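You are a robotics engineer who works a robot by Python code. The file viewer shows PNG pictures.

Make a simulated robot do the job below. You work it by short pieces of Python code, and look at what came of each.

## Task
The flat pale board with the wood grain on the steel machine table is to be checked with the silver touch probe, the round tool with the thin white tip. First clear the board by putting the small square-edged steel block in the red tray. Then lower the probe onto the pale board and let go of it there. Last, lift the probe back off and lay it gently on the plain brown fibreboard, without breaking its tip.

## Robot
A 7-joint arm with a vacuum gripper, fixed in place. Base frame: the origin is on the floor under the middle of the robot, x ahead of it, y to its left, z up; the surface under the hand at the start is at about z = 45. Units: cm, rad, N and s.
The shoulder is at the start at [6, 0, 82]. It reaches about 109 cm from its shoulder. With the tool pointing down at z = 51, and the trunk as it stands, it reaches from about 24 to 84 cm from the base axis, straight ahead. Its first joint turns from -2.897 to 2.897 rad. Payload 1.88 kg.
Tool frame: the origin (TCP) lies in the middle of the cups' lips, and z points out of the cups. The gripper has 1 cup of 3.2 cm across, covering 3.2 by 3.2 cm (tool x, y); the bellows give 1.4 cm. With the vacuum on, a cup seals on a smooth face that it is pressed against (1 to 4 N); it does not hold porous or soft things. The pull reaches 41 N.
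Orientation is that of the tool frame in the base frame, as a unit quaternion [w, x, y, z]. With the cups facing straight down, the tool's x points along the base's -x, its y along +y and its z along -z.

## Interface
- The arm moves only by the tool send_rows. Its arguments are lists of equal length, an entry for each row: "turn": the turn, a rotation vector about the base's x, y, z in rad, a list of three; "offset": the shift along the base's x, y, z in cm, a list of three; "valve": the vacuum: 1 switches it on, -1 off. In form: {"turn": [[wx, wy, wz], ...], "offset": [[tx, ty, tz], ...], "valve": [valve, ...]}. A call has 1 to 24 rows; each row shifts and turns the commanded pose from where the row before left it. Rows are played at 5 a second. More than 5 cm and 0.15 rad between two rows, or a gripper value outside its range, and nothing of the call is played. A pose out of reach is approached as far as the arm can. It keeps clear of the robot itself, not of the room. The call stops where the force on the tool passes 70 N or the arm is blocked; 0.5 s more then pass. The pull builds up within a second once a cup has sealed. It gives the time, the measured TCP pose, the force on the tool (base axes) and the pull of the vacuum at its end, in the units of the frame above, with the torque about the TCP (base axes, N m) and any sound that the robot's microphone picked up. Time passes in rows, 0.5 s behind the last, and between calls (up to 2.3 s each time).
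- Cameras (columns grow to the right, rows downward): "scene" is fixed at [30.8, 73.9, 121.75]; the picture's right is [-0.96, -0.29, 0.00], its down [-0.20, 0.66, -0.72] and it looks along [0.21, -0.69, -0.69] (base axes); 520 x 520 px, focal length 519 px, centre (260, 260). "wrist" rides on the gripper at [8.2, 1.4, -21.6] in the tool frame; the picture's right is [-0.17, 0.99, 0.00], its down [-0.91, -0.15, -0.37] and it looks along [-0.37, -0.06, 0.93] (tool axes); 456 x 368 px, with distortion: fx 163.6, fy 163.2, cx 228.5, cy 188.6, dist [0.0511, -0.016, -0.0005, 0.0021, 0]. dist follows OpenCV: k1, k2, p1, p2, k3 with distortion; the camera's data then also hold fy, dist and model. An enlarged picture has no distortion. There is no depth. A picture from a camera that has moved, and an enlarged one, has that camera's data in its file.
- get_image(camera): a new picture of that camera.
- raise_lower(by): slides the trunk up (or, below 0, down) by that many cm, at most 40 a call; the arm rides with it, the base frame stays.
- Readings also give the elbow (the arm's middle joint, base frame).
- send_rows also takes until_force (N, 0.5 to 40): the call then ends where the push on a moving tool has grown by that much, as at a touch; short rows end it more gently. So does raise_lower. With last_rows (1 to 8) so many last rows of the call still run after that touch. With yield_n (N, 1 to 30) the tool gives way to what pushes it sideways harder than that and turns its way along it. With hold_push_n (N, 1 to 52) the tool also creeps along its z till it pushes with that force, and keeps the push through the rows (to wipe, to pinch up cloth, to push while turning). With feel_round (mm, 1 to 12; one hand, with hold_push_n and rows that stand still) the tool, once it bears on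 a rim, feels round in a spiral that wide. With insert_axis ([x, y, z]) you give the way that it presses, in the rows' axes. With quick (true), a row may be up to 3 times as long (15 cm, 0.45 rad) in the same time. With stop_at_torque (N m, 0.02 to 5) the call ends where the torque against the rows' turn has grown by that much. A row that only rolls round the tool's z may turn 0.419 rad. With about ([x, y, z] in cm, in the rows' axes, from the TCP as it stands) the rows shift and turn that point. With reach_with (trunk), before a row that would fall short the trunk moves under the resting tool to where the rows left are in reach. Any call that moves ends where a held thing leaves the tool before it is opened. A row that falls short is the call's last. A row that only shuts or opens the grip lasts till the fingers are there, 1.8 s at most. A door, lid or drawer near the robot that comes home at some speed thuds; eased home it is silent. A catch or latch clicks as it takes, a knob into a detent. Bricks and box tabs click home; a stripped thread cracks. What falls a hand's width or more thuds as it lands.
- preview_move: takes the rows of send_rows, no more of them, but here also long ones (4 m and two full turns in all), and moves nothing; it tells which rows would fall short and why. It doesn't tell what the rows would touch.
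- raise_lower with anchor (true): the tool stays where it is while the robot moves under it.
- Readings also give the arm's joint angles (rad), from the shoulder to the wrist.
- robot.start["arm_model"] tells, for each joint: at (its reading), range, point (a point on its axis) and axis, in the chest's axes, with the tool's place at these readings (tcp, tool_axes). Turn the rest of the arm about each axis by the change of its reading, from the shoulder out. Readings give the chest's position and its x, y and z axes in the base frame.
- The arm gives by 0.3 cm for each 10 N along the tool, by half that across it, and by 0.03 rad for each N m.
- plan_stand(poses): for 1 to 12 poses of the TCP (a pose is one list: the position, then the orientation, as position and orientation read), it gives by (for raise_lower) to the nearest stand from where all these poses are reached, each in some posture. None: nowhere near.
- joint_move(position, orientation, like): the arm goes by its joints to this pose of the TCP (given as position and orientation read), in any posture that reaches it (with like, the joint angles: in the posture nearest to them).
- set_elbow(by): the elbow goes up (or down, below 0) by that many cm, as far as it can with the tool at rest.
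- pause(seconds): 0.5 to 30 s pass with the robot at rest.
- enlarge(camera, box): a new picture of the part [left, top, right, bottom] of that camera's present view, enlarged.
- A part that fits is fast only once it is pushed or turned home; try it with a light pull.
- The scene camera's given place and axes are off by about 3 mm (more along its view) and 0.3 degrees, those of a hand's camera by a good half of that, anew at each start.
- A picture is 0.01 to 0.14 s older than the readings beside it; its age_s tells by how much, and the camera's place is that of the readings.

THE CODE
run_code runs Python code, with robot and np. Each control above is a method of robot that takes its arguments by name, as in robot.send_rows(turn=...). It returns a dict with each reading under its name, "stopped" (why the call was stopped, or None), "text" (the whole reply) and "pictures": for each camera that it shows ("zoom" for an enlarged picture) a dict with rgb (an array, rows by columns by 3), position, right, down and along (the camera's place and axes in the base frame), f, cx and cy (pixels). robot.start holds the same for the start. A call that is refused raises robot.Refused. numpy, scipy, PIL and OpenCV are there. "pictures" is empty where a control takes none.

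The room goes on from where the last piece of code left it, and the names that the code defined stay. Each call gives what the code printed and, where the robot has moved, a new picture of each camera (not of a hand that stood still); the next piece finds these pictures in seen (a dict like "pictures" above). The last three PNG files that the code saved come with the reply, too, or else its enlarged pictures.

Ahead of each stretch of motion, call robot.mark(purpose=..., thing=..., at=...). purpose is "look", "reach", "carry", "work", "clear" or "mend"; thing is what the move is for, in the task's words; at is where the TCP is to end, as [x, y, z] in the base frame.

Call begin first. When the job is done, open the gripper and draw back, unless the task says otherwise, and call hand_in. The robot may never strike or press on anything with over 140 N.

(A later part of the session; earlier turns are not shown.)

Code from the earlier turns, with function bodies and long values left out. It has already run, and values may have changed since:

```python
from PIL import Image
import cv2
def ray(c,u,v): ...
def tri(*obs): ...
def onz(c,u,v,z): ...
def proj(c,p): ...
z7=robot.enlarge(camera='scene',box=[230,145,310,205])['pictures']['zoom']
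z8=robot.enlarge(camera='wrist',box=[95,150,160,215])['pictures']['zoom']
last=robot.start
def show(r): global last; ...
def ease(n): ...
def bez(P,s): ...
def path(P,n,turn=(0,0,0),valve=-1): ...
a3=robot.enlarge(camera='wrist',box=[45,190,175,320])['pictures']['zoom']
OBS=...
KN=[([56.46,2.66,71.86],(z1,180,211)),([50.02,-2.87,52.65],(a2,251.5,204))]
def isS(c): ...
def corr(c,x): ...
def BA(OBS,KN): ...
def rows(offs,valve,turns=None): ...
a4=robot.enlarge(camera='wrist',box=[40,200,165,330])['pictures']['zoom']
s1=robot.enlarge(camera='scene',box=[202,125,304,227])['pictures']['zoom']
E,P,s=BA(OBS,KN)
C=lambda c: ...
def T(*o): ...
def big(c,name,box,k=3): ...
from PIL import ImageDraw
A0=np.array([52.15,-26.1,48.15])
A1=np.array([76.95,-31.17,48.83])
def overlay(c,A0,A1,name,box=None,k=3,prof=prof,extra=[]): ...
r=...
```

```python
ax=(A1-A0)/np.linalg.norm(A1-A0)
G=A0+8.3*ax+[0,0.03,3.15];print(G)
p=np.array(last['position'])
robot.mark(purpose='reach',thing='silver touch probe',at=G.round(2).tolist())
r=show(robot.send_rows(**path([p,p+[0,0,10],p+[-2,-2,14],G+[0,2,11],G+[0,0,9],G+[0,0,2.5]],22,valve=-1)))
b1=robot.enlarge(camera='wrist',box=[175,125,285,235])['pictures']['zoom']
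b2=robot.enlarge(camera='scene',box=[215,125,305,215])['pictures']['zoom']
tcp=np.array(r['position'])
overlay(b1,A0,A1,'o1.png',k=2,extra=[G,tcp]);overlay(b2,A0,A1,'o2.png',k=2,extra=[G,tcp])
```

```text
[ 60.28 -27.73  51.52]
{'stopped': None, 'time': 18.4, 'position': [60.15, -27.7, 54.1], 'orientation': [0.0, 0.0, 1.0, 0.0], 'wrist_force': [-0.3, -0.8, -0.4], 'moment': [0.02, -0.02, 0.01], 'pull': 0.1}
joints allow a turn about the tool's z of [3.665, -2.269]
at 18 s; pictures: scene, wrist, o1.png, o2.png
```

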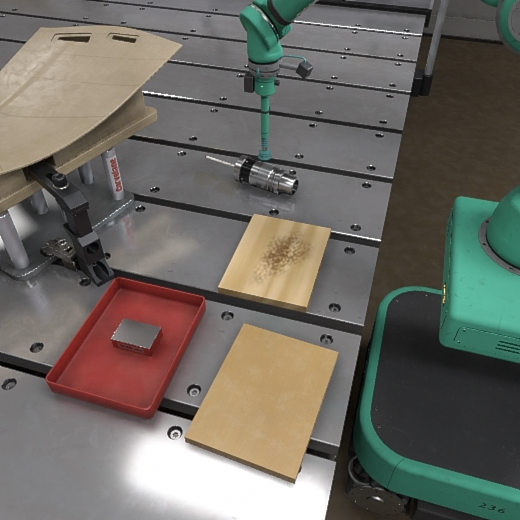

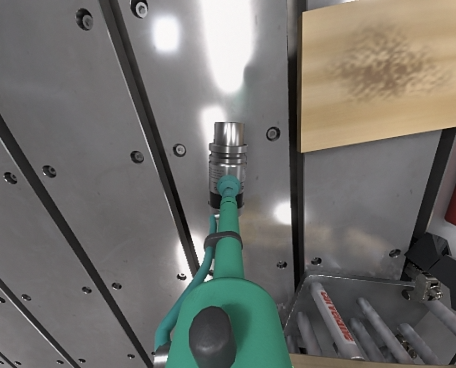

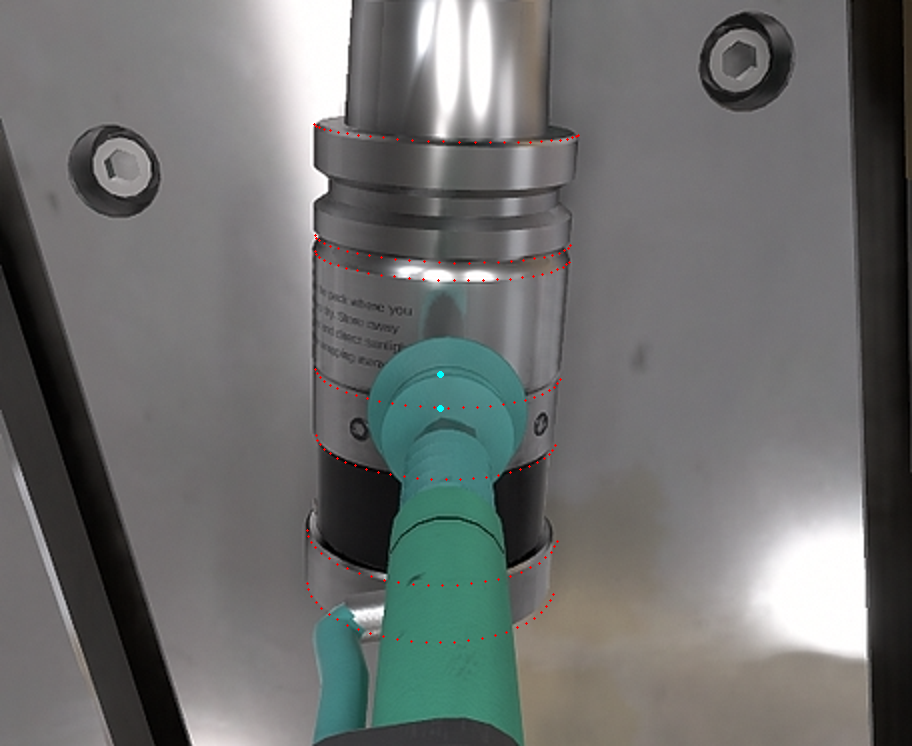

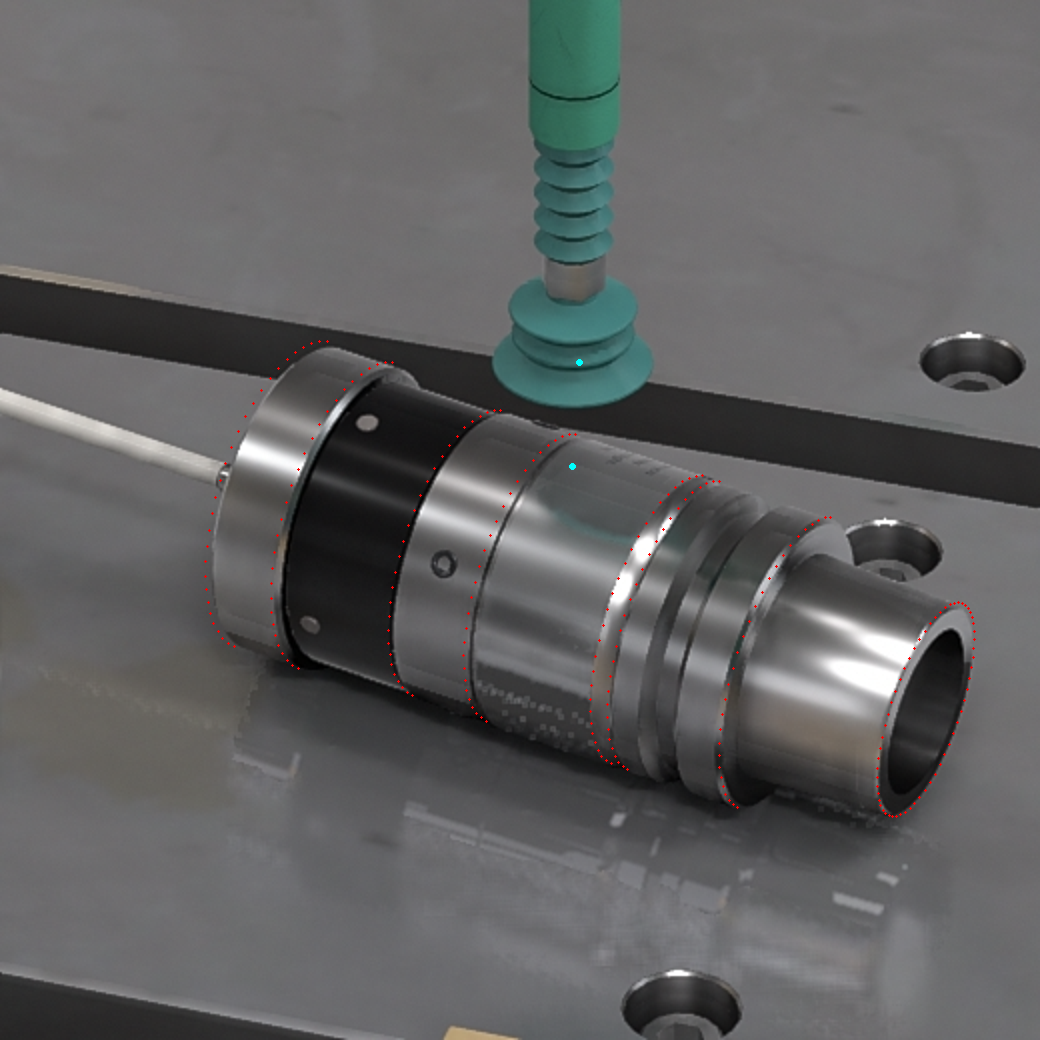

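```python
r=show(robot.send_rows(**rows([[-0.02,-0.04,-0.5]]*3+[[0,0,-0.3]]*2+[[0,0,-0.2]]*6,[-1]*3+[1]*8),until_force=3))
b3=robot.enlarge(camera='wrist',box=[165,110,295,240])['pictures']['zoom']
b4=robot.enlarge(camera='scene',box=[202,125,304,227])['pictures']['zoom']
```

```text
{'stopped': "stopped in row 9: the force on the tool changed by as much as was asked; the commanded pose now lies on the row's line, as far along as the tool got", 'time': 20.8, 'position': [60.26, -27.86, 51.25], 'orientation': [0.0, 0.0, 1.0, -0.001], 'wrist_force': [2.0, -1.5, 0.4], 'moment': [-0.06, -0.06, 0.0], 'pull': 40.8}
joints allow a turn about the tool's z of [3.665, -2.269]
stopped in row 9 the force on the tool changed by as much as was asked; the commanded pose now lies on the row's line, as far along as the tool got
at 21 s; pictures: scene, wrist, 033_zoom.png, 034_zoom.png
```

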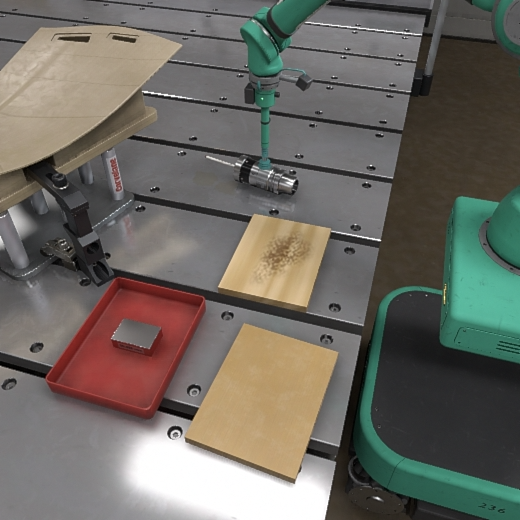

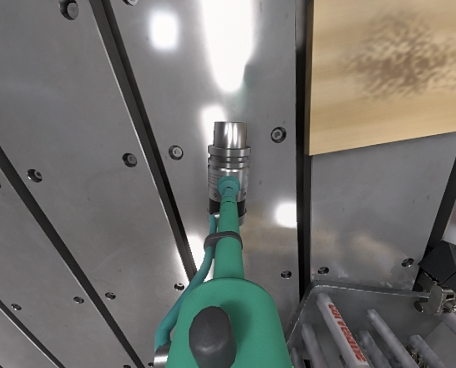

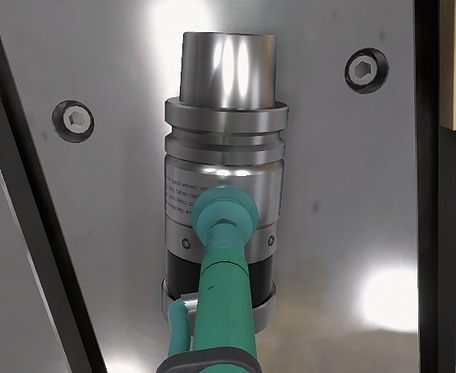

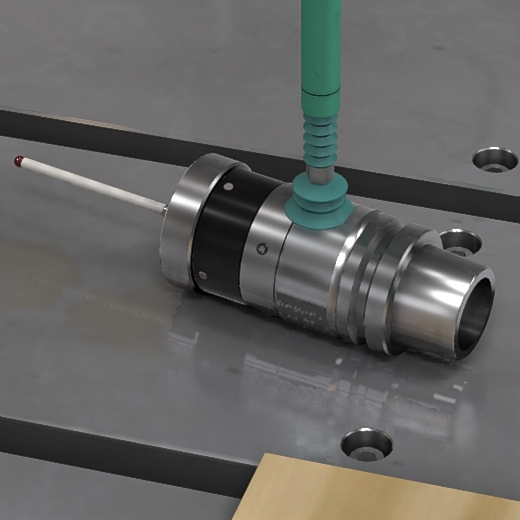

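```python
hd=np.radians(-57);dv=np.array([np.cos(hd),np.sin(hd),0])
PB=np.array([50.0,-2.85,53.1])-3.9*dv;print(PB, 'rear',PB-8.3*dv,'tip',PB+17.3*dv)
robot.mark(purpose='carry',thing='silver touch probe',at=PB.round(2).tolist())
r=show(robot.send_rows(**rows([[0,0,z] for z in (0.2,0.4,0.6,0.7,0.6)],1)))
b5=robot.enlarge(camera='scene',box=[202,115,304,217])['pictures']['zoom']
d=np.array(r['position'])-[60.26,-27.86,51.25]
overlay(b5,A0+d,A1+d,'o2.png',k=2)
```

```text
[47.88  0.42 53.1 ] rear [43.36  7.38 53.1 ] tip [ 57.3  -14.09  53.1 ]
{'stopped': None, 'time': 22.5, 'position': [60.21, -27.9, 53.91], 'orientation': [-0.002, 0.001, 1.0, -0.001], 'wrist_force': [-0.2, 0.4, -17.5], 'moment': [-0.01, 0.03, 0.01], 'pull': 40.4}
joints allow a turn about the tool's z of [3.665, -2.269]
at 23 s; pictures: scene, wrist, o2.png
```

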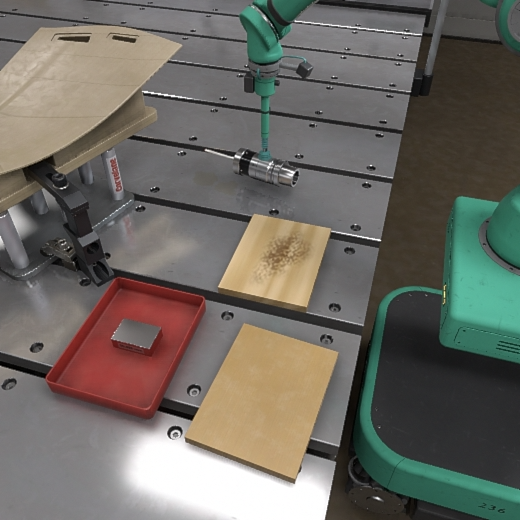

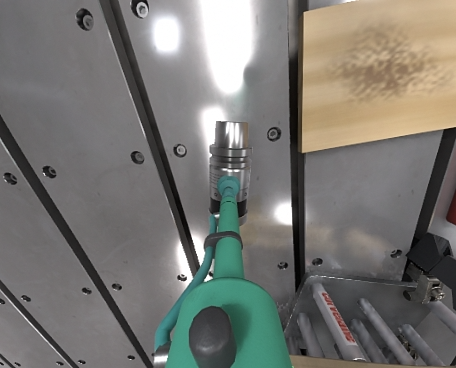

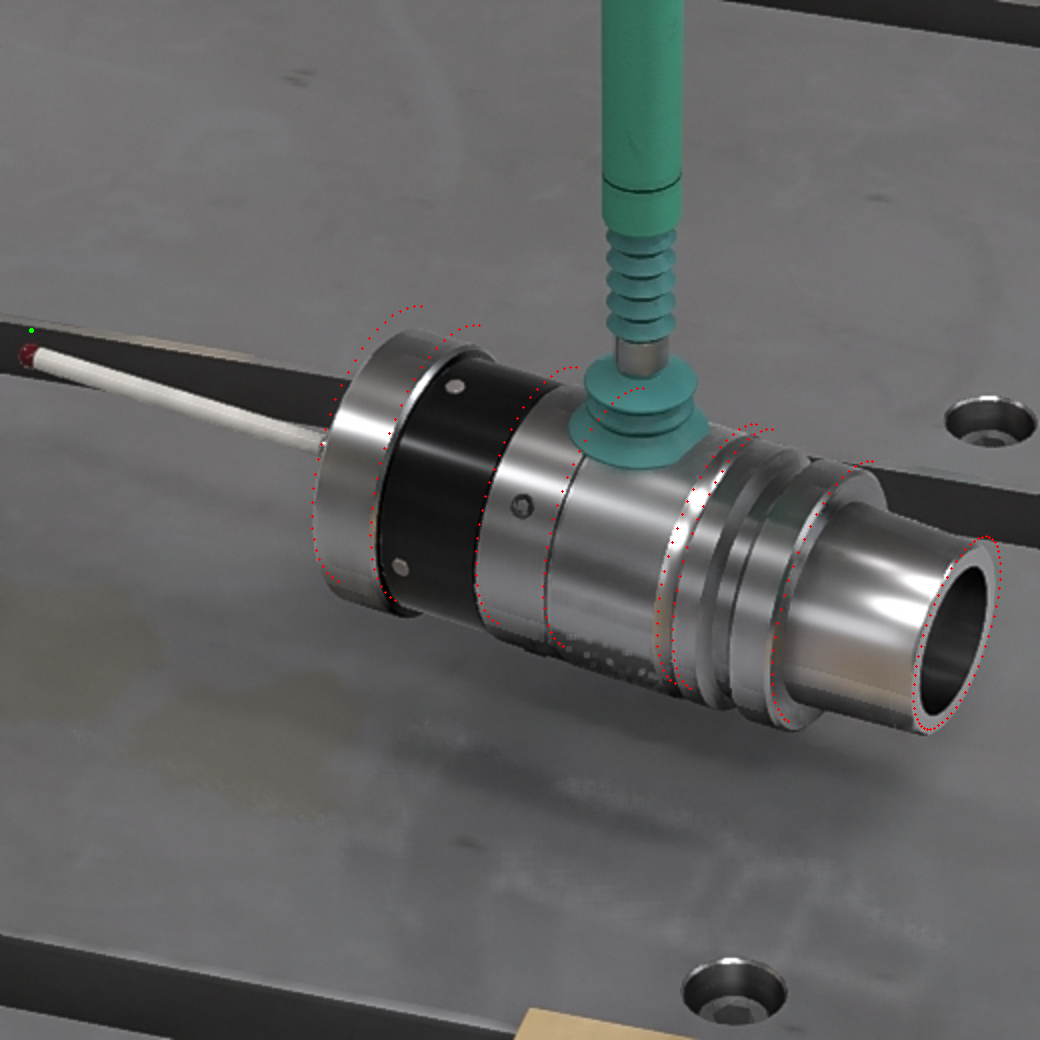

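```python
p=np.array(last['position'])
tg=np.array([PB[0],PB[1],54.5])
mv=path([p,p+[0,0,5],p+[-1,3,7],tg+[1,-3,6],tg+[0,0,4],tg],22,turn=(0,0,np.radians(-45.5)),valve=1)
print(robot.preview_move(**mv)['text'])
r=show(robot.send_rows(**mv))
c1=robot.enlarge(camera='scene',box=[210,185,340,315])['pictures']['zoom']
c2=robot.enlarge(camera='wrist',box=[120,100,340,280])['pictures']['zoom']
```

```text
every row is in reach
{'stopped': None, 'time': 27.3, 'position': [48.02, 0.41, 54.56], 'orientation': [0.001, 0.386, 0.922, 0.001], 'wrist_force': [-0.1, -0.8, -17.7], 'moment': [0.04, 0.04, 0.0], 'pull': 40.8}
joints allow a turn about the tool's z of [2.269, -3.491]
at 27 s; pictures: scene, wrist, 041_zoom.png, 042_zoom.png
```

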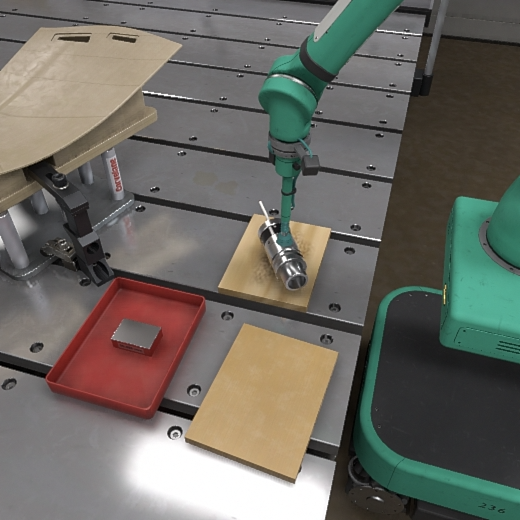

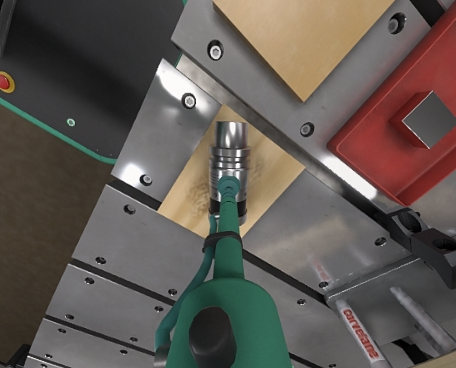

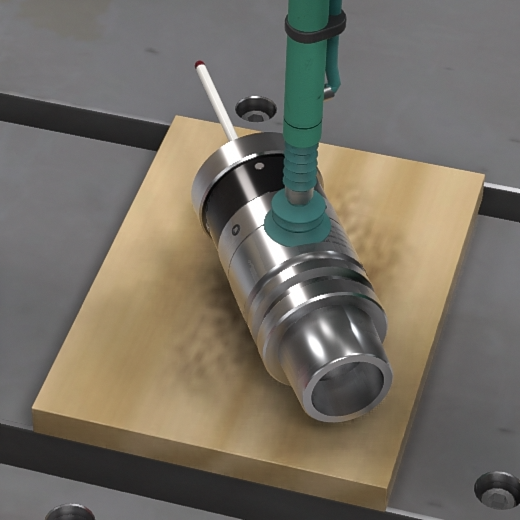

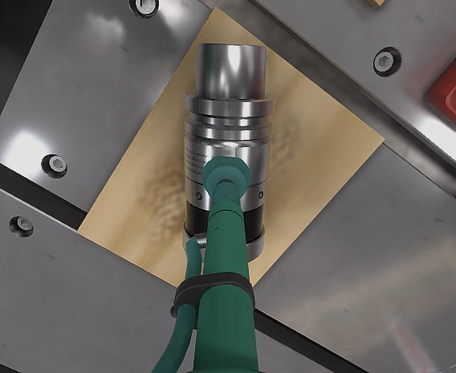

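```python
r=show(robot.send_rows(**rows([[0,0,-0.3]]*2+[[0,0,-0.2]]*2+[[0,0,-0.1]]*10,1),until_force=14))
```

```text
{'stopped': "stopped in row 14: the force on the tool changed by as much as was asked; the commanded pose now lies on the row's line, as far along as the tool got", 'time': 30.6, 'position': [47.89, 0.54, 53.16], 'orientation': [0.001, 0.386, 0.923, -0.002], 'wrist_force': [-1.0, 0.6, -14.1], 'moment': [-0.04, -0.02, 0.01], 'pull': 40.3}
joints allow a turn about the tool's z of [2.269, -3.665]
stopped in row 14 the force on the tool changed by as much as was asked; the commanded pose now lies on the row's line, as far along as the tool got
at 31 s; pictures: scene, wrist
```

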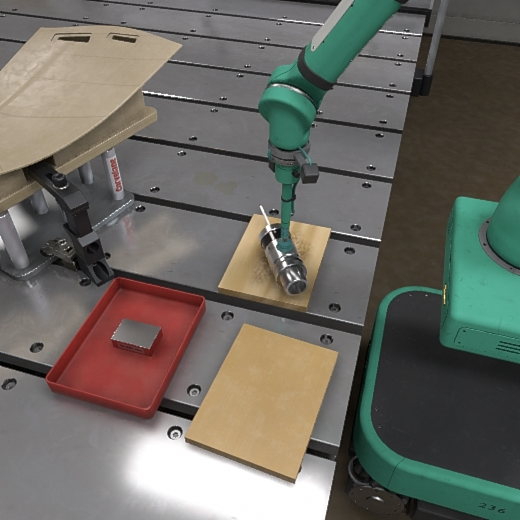

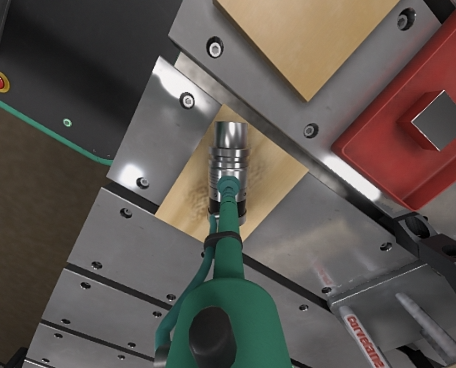

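```python
r=show(robot.send_rows(**rows([[0,0,-0.1],[0,0,-0.1],[0,0,-0.08]],1)))
```

```text
{'stopped': None, 'time': 31.5, 'position': [48.04, 0.53, 53.25], 'orientation': [0.002, 0.388, 0.922, -0.001], 'wrist_force': [0.0, 1.0, -8.6], 'moment': [-0.02, 0.03, -0.04], 'pull': 40.3}
joints allow a turn about the tool's z of [2.269, -3.665]
at 31 s; pictures: scene, wrist
```

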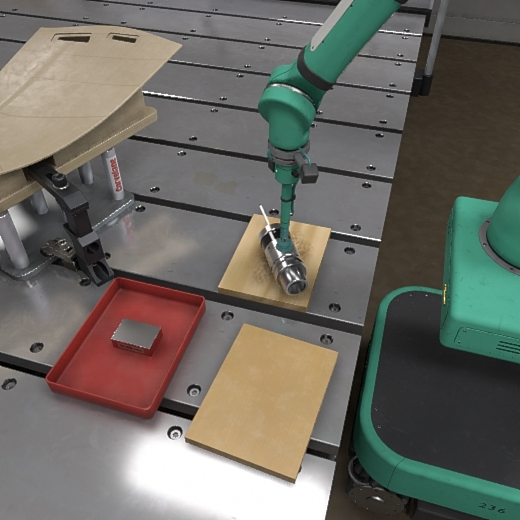

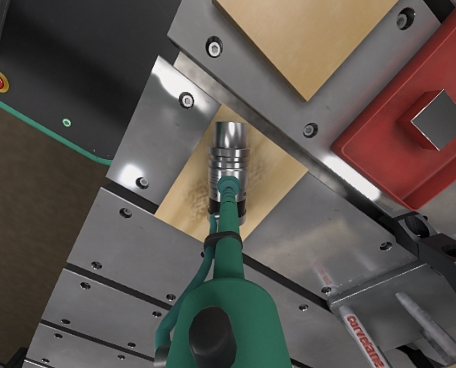

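```python
r=show(robot.send_rows(**rows([[0,0,-0.1],[0,0,-0.1]],1)))
c3=robot.enlarge(camera='scene',box=[210,185,340,315])['pictures']['zoom']
robot.mark(purpose='clear',thing='silver touch probe',at=[48.0,0.5,56.0])
r=show(robot.send_rows(**rows([[0,0,0]]*2,-1)))
c4=robot.enlarge(camera='scene',box=[210,185,340,315])['pictures']['zoom']
c5=robot.enlarge(camera='wrist',box=[165,110,295,240])['pictures']['zoom']
```

```text
{'stopped': None, 'time': 31.9, 'position': [48.04, 0.53, 53.23], 'orientation': [0.002, 0.388, 0.922, 0.0], 'wrist_force': [-1.0, 3.2, -3.9], 'moment': [-0.04, 0.02, -0.05], 'pull': 40.6}
joints allow a turn about the tool's z of [2.269, -3.665]
{'stopped': None, 'time': 32.9, 'position': [48.03, 0.43, 52.6], 'orientation': [0.003, 0.388, 0.922, 0.0], 'wrist_force': [0.5, 0.2, 1.1], 'moment': [0.0, 0.03, -0.01], 'pull': 0.0}
mean force [-0.58, 1.49, 1.1]
joints allow a turn about the tool's z of [2.269, -3.665]
at 33 s; pictures: scene, wrist, 049_zoom.png, 051_zoom.png, 052_zoom.png
```

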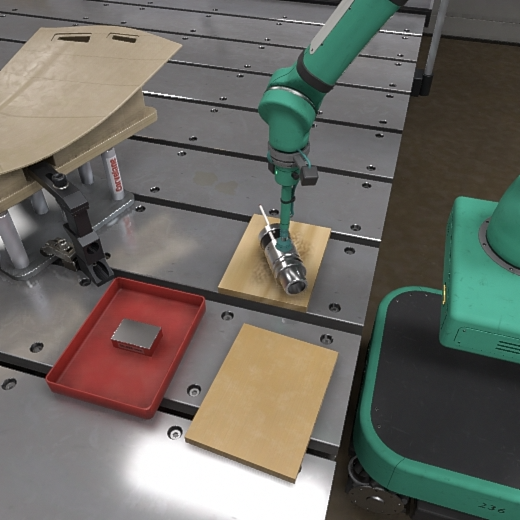

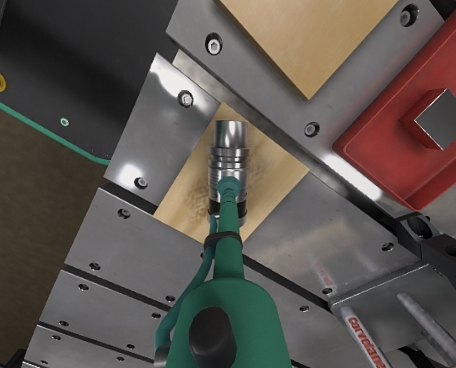

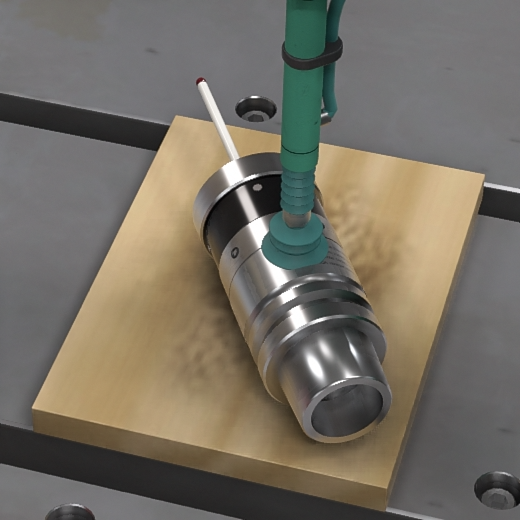

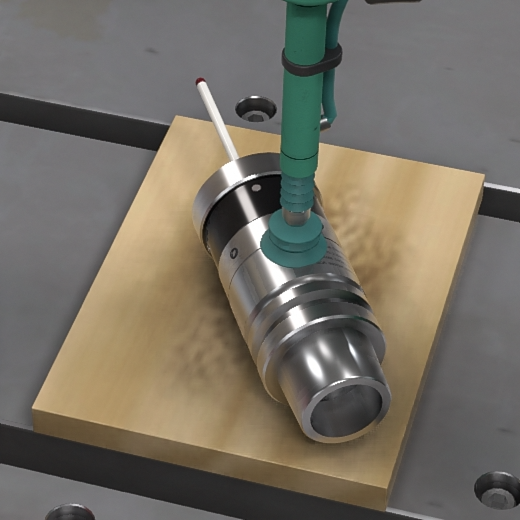

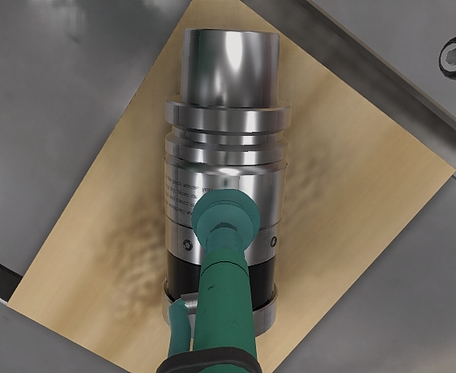

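```python
robot.mark(purpose='clear',thing='silver touch probe',at=[48.0,0.45,57.6])
r=show(robot.send_rows(**rows([[0,0,z] for z in (0.2,0.3,0.5,1.0,1.4,1.1,0.5)],-1)))
c6=robot.enlarge(camera='scene',box=[210,185,340,315])['pictures']['zoom']
c7=robot.enlarge(camera='wrist',box=[165,110,295,240])['pictures']['zoom']
```

```text
{'stopped': None, 'time': 34.8, 'position': [47.93, 0.44, 57.7], 'orientation': [0.002, 0.388, 0.922, 0.0], 'wrist_force': [-0.6, -0.4, 0.7], 'moment': [0.02, -0.03, 0.0], 'pull': 0.1}
joints allow a turn about the tool's z of [2.443, -3.491]
at 35 s; pictures: scene, wrist, 055_zoom.png, 056_zoom.png
```

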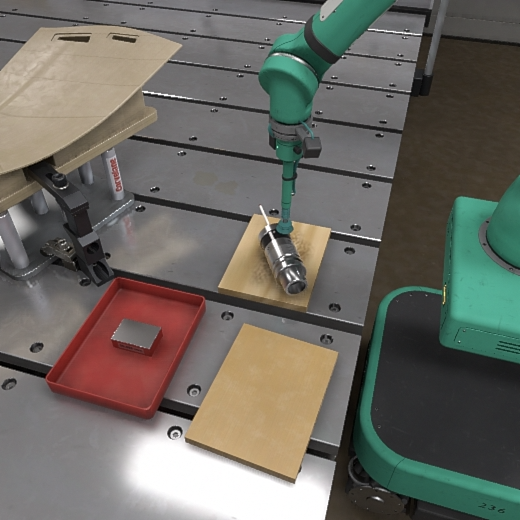

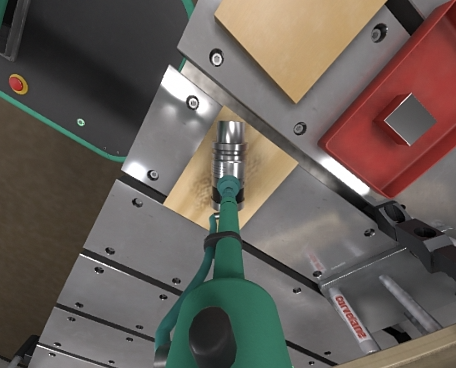

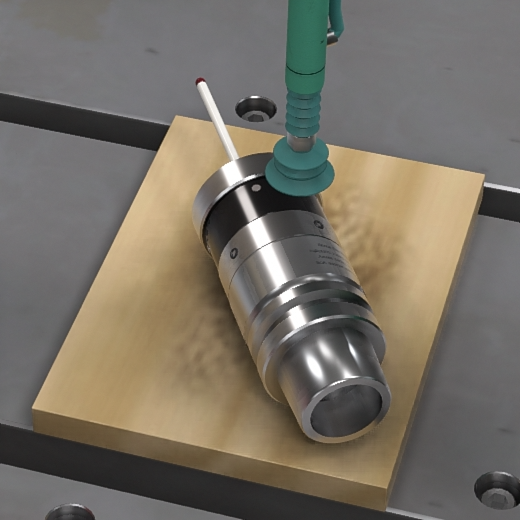

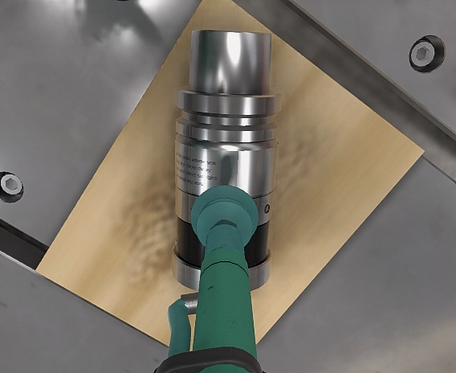

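```python
r=show(robot.pause(seconds=1.0))
c8=robot.enlarge(camera='scene',box=[210,185,340,315])['pictures']['zoom']
g=lambda c:cv2.GaussianBlur(cv2.cvtColor(np.array(c['rgb']).astype('uint8'),cv2.COLOR_RGB2GRAY),(5,5),0).astype('float32')[220:450,200:400]
sh=cv2.phaseCorrelate(g(c6),g(c8));print(sh,np.abs(g(c6)-g(c8)).mean())
if np.hypot(*sh[0])<1.5 and np.abs(g(c6)-g(c8)).mean()<4:
    robot.mark(purpose='reach',thing='silver touch probe',at=[48.0,0.5,53.2])
    r=show(robot.send_rows(**rows([[0.012,0.012,-0.5]]*7+[[0,0,-0.3]]*2+[[0,0,-0.2]]*5,[-1]*7+[1]*7),until_force=3))
    c9=robot.enlarge(camera='wrist',box=[165,110,295,240])['pictures']['zoom']
```

```text
{'stopped': None, 'time': 35.8, 'position': [47.94, 0.44, 57.69], 'orientation': [0.002, 0.388, 0.922, 0.0], 'wrist_force': [-0.4, -0.1, -1.1], 'moment': [-0.02, 0.0, 0.0], 'pull': 0.0}
mean force [-0.12, -0.02, 0.13]
((-0.003862298017622834, -0.0007096023764461279), 0.9899149258931478) 0.30086955
{'stopped': "stopped in row 12: the force on the tool changed by as much as was asked; the commanded pose now lies on the row's line, as far along as the tool got", 'time': 38.7, 'position': [48.01, 0.63, 53.1], 'orientation': [0.004, 0.387, 0.922, -0.001], 'wrist_force': [-0.3, 2.4, 0.1], 'moment': [-0.11, -0.02, -0.02], 'pull': 41.4}
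joints allow a turn about the tool's z of [2.269, -3.665]
stopped in row 12 the force on the tool changed by as much as was asked; the commanded pose now lies on the row's line, as far along as the tool got
at 39 s; pictures: scene, wrist, 059_zoom.png, 061_zoom.png
```

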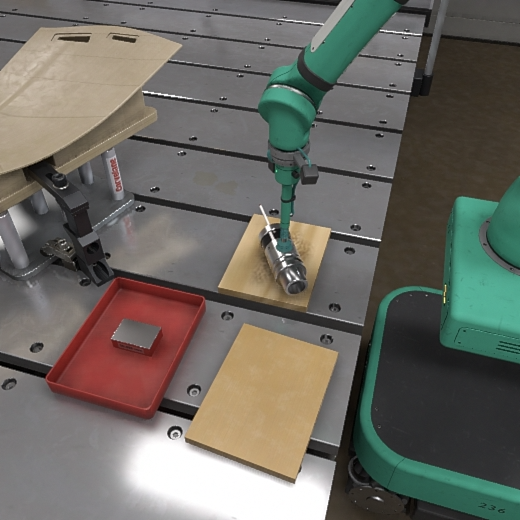

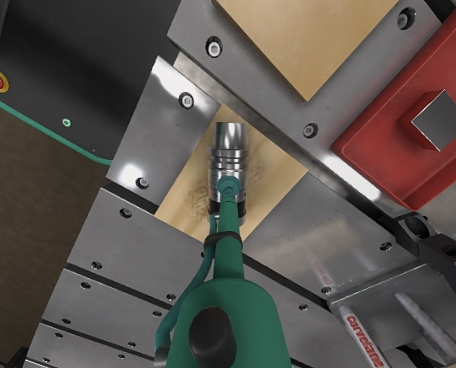

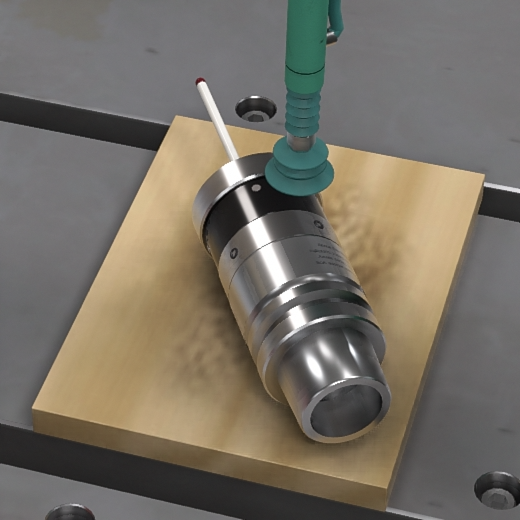

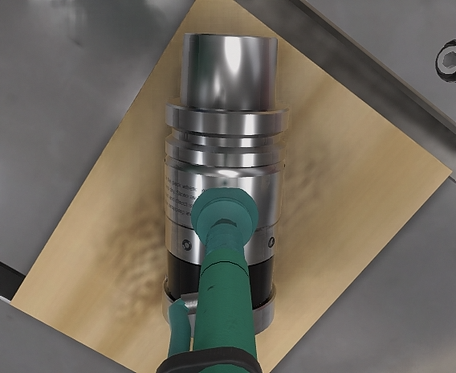

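```python
FC=np.mean([P[n] for n in ('f1','f2','f3','f4')],0);print(FC)
hd=np.radians(-60);dv=np.array([np.cos(hd),np.sin(hd),0])
PF=np.array([FC[0],FC[1],53.2])-3.9*dv;print(PF)
robot.mark(purpose='carry',thing='silver touch probe',at=PF.round(2).tolist())
p=np.array(last['position']);tg=np.array([PF[0],PF[1],54.5])
mv=path([p,p+[0,0,5],p+[0,1,8],tg+[0,-1,6],tg+[0,0,4],tg],24,turn=(0,0,np.radians(-3)),valve=1)
print(robot.preview_move(**mv)['text'])
r=show(robot.send_rows(**mv))
d1=robot.enlarge(camera='scene',box=[170,290,360,480])['pictures']['zoom']
d2=robot.enlarge(camera='wrist',box=[120,90,340,270])['pictures']['zoom']
```

```text
[43.18 29.04 46.94]
[41.23 32.42 53.2 ]
every row is in reach
{'stopped': None, 'time': 44.0, 'position': [41.35, 32.33, 54.53], 'orientation': [-0.002, 0.412, 0.911, -0.002], 'wrist_force': [-0.3, 0.4, -16.8], 'moment': [0.04, 0.04, -0.03], 'pull': 40.7}
joints allow a turn about the tool's z of [1.571, -4.363]
at 44 s; pictures: scene, wrist, 065_zoom.png, 066_zoom.png
```

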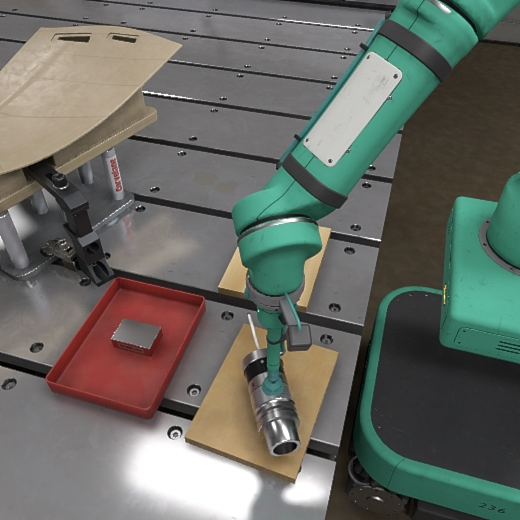

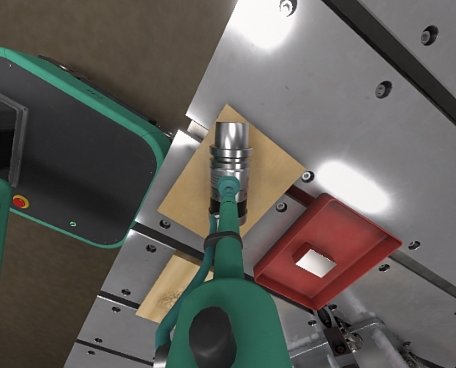

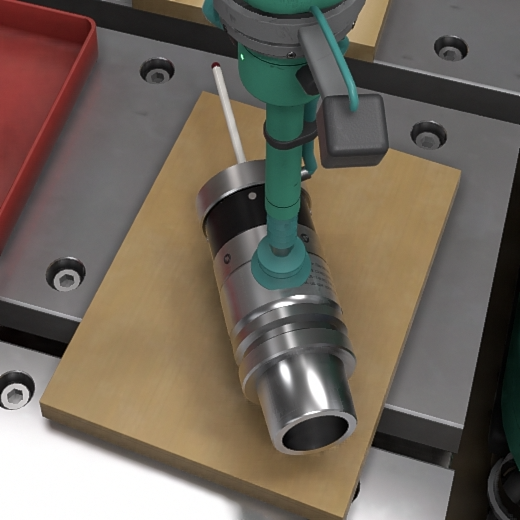

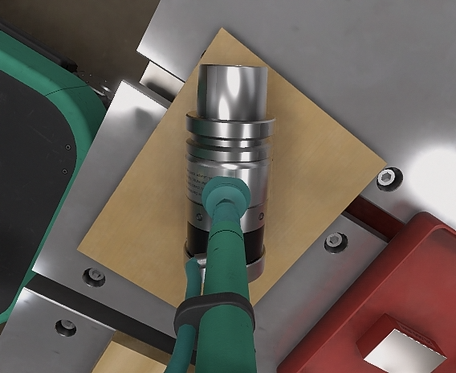

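```python
r=show(robot.send_rows(**rows([[0,0,-0.3]]*2+[[0,0,-0.2]]*2+[[0,0,-0.1]]*10,1),until_force=14))
if r['stopped'] and r['wrist_force'][2]<-6:
    n=int(np.clip(round((-r['wrist_force'][2]-4)/2.1),1,5))
    r=show(robot.send_rows(**rows([[0,0,-0.1]]*n,1)))
```

```text
{'stopped': None, 'time': 47.0, 'position': [41.18, 32.48, 53.23], 'orientation': [0.003, 0.411, 0.912, 0.001], 'wrist_force': [0.4, 2.2, -4.6], 'moment': [-0.15, -0.18, -0.03], 'pull': 40.9}
joints allow a turn about the tool's z of [1.571, -4.363]
at 47 s; pictures: scene, wrist
```

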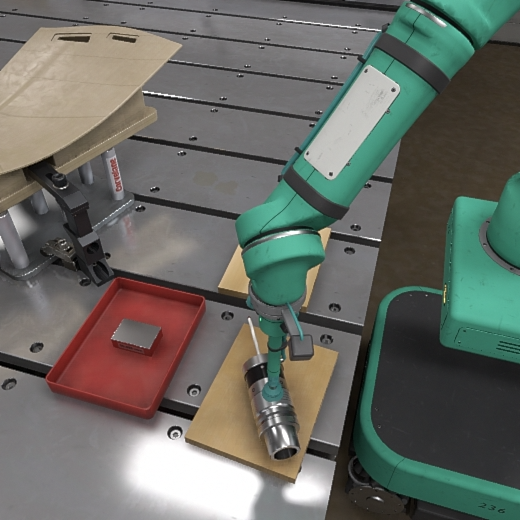

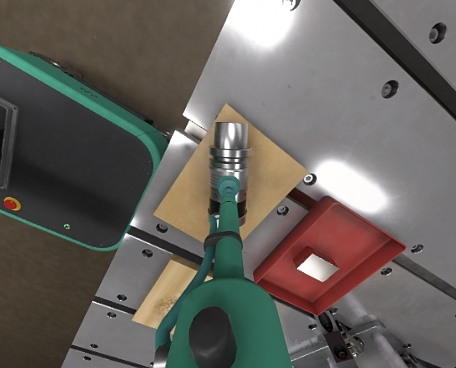

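```python
robot.mark(purpose='clear',thing='silver touch probe',at=[41.2,32.45,68.0])
r=show(robot.send_rows(**rows([[0,0,-0.08],[0,0,0],[0,0,0]],[1,-1,-1])))
d3=robot.enlarge(camera='scene',box=[170,290,360,480])['pictures']['zoom']
if r['pull']<1:
    r=show(robot.send_rows(**rows([[0,0,z] for z in (0.2,0.3,0.5,1.0,1.8,2.6,3.0,2.8,2.0,1.0,0.3)],-1)))
d4=robot.enlarge(camera='scene',box=[170,290,360,480])['pictures']['zoom']
d5=robot.enlarge(camera='wrist',box=[150,80,340,235])['pictures']['zoom']
```

```text
{'stopped': None, 'time': 48.1, 'position': [41.15, 32.48, 52.56], 'orientation': [-0.001, 0.411, 0.912, -0.001], 'wrist_force': [-0.8, 0.3, 1.2], 'moment': [-0.05, -0.03, 0.0], 'pull': 0.2}
mean force [-0.63, 0.69, 1.8]
joints allow a turn about the tool's z of [1.571, -4.363]
{'stopped': None, 'time': 50.9, 'position': [41.25, 32.35, 68.03], 'orientation': [-0.002, 0.411, 0.912, -0.001], 'wrist_force': [0.5, 0.5, -1.0], 'moment': [0.0, -0.01, -0.01], 'pull': 0.1}
joints allow a turn about the tool's z of [1.745, -4.189]
at 51 s; pictures: scene, wrist, 071_zoom.png, 073_zoom.png, 074_zoom.png
```

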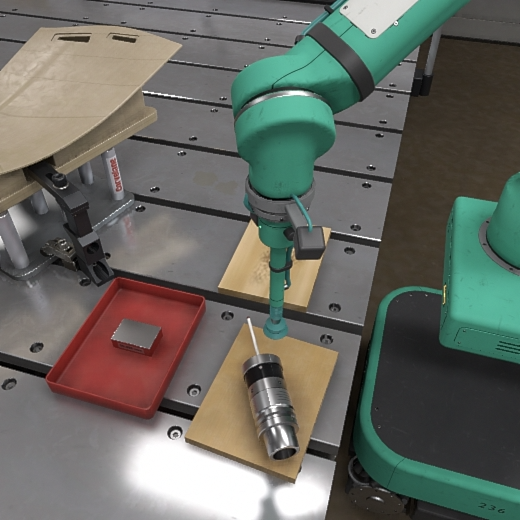

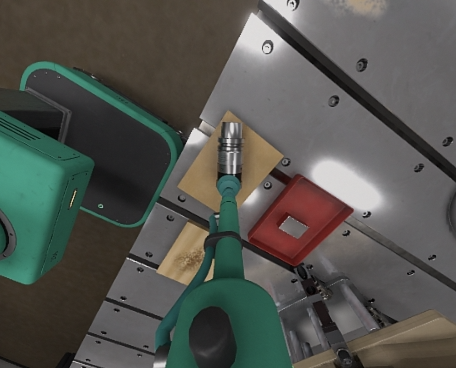

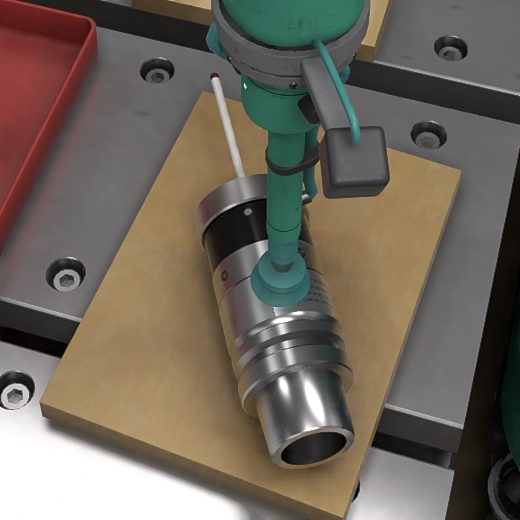

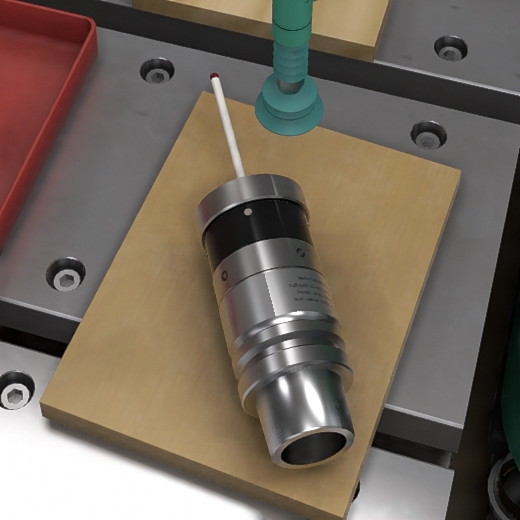

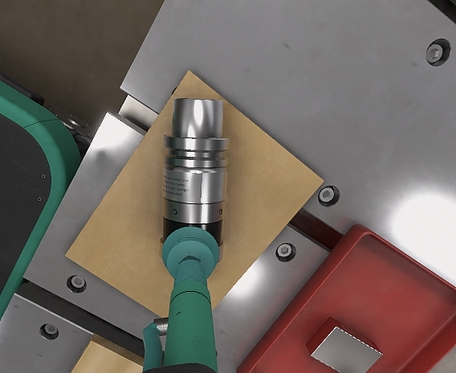

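Request:
hand_in()

```text
Handed in.
```

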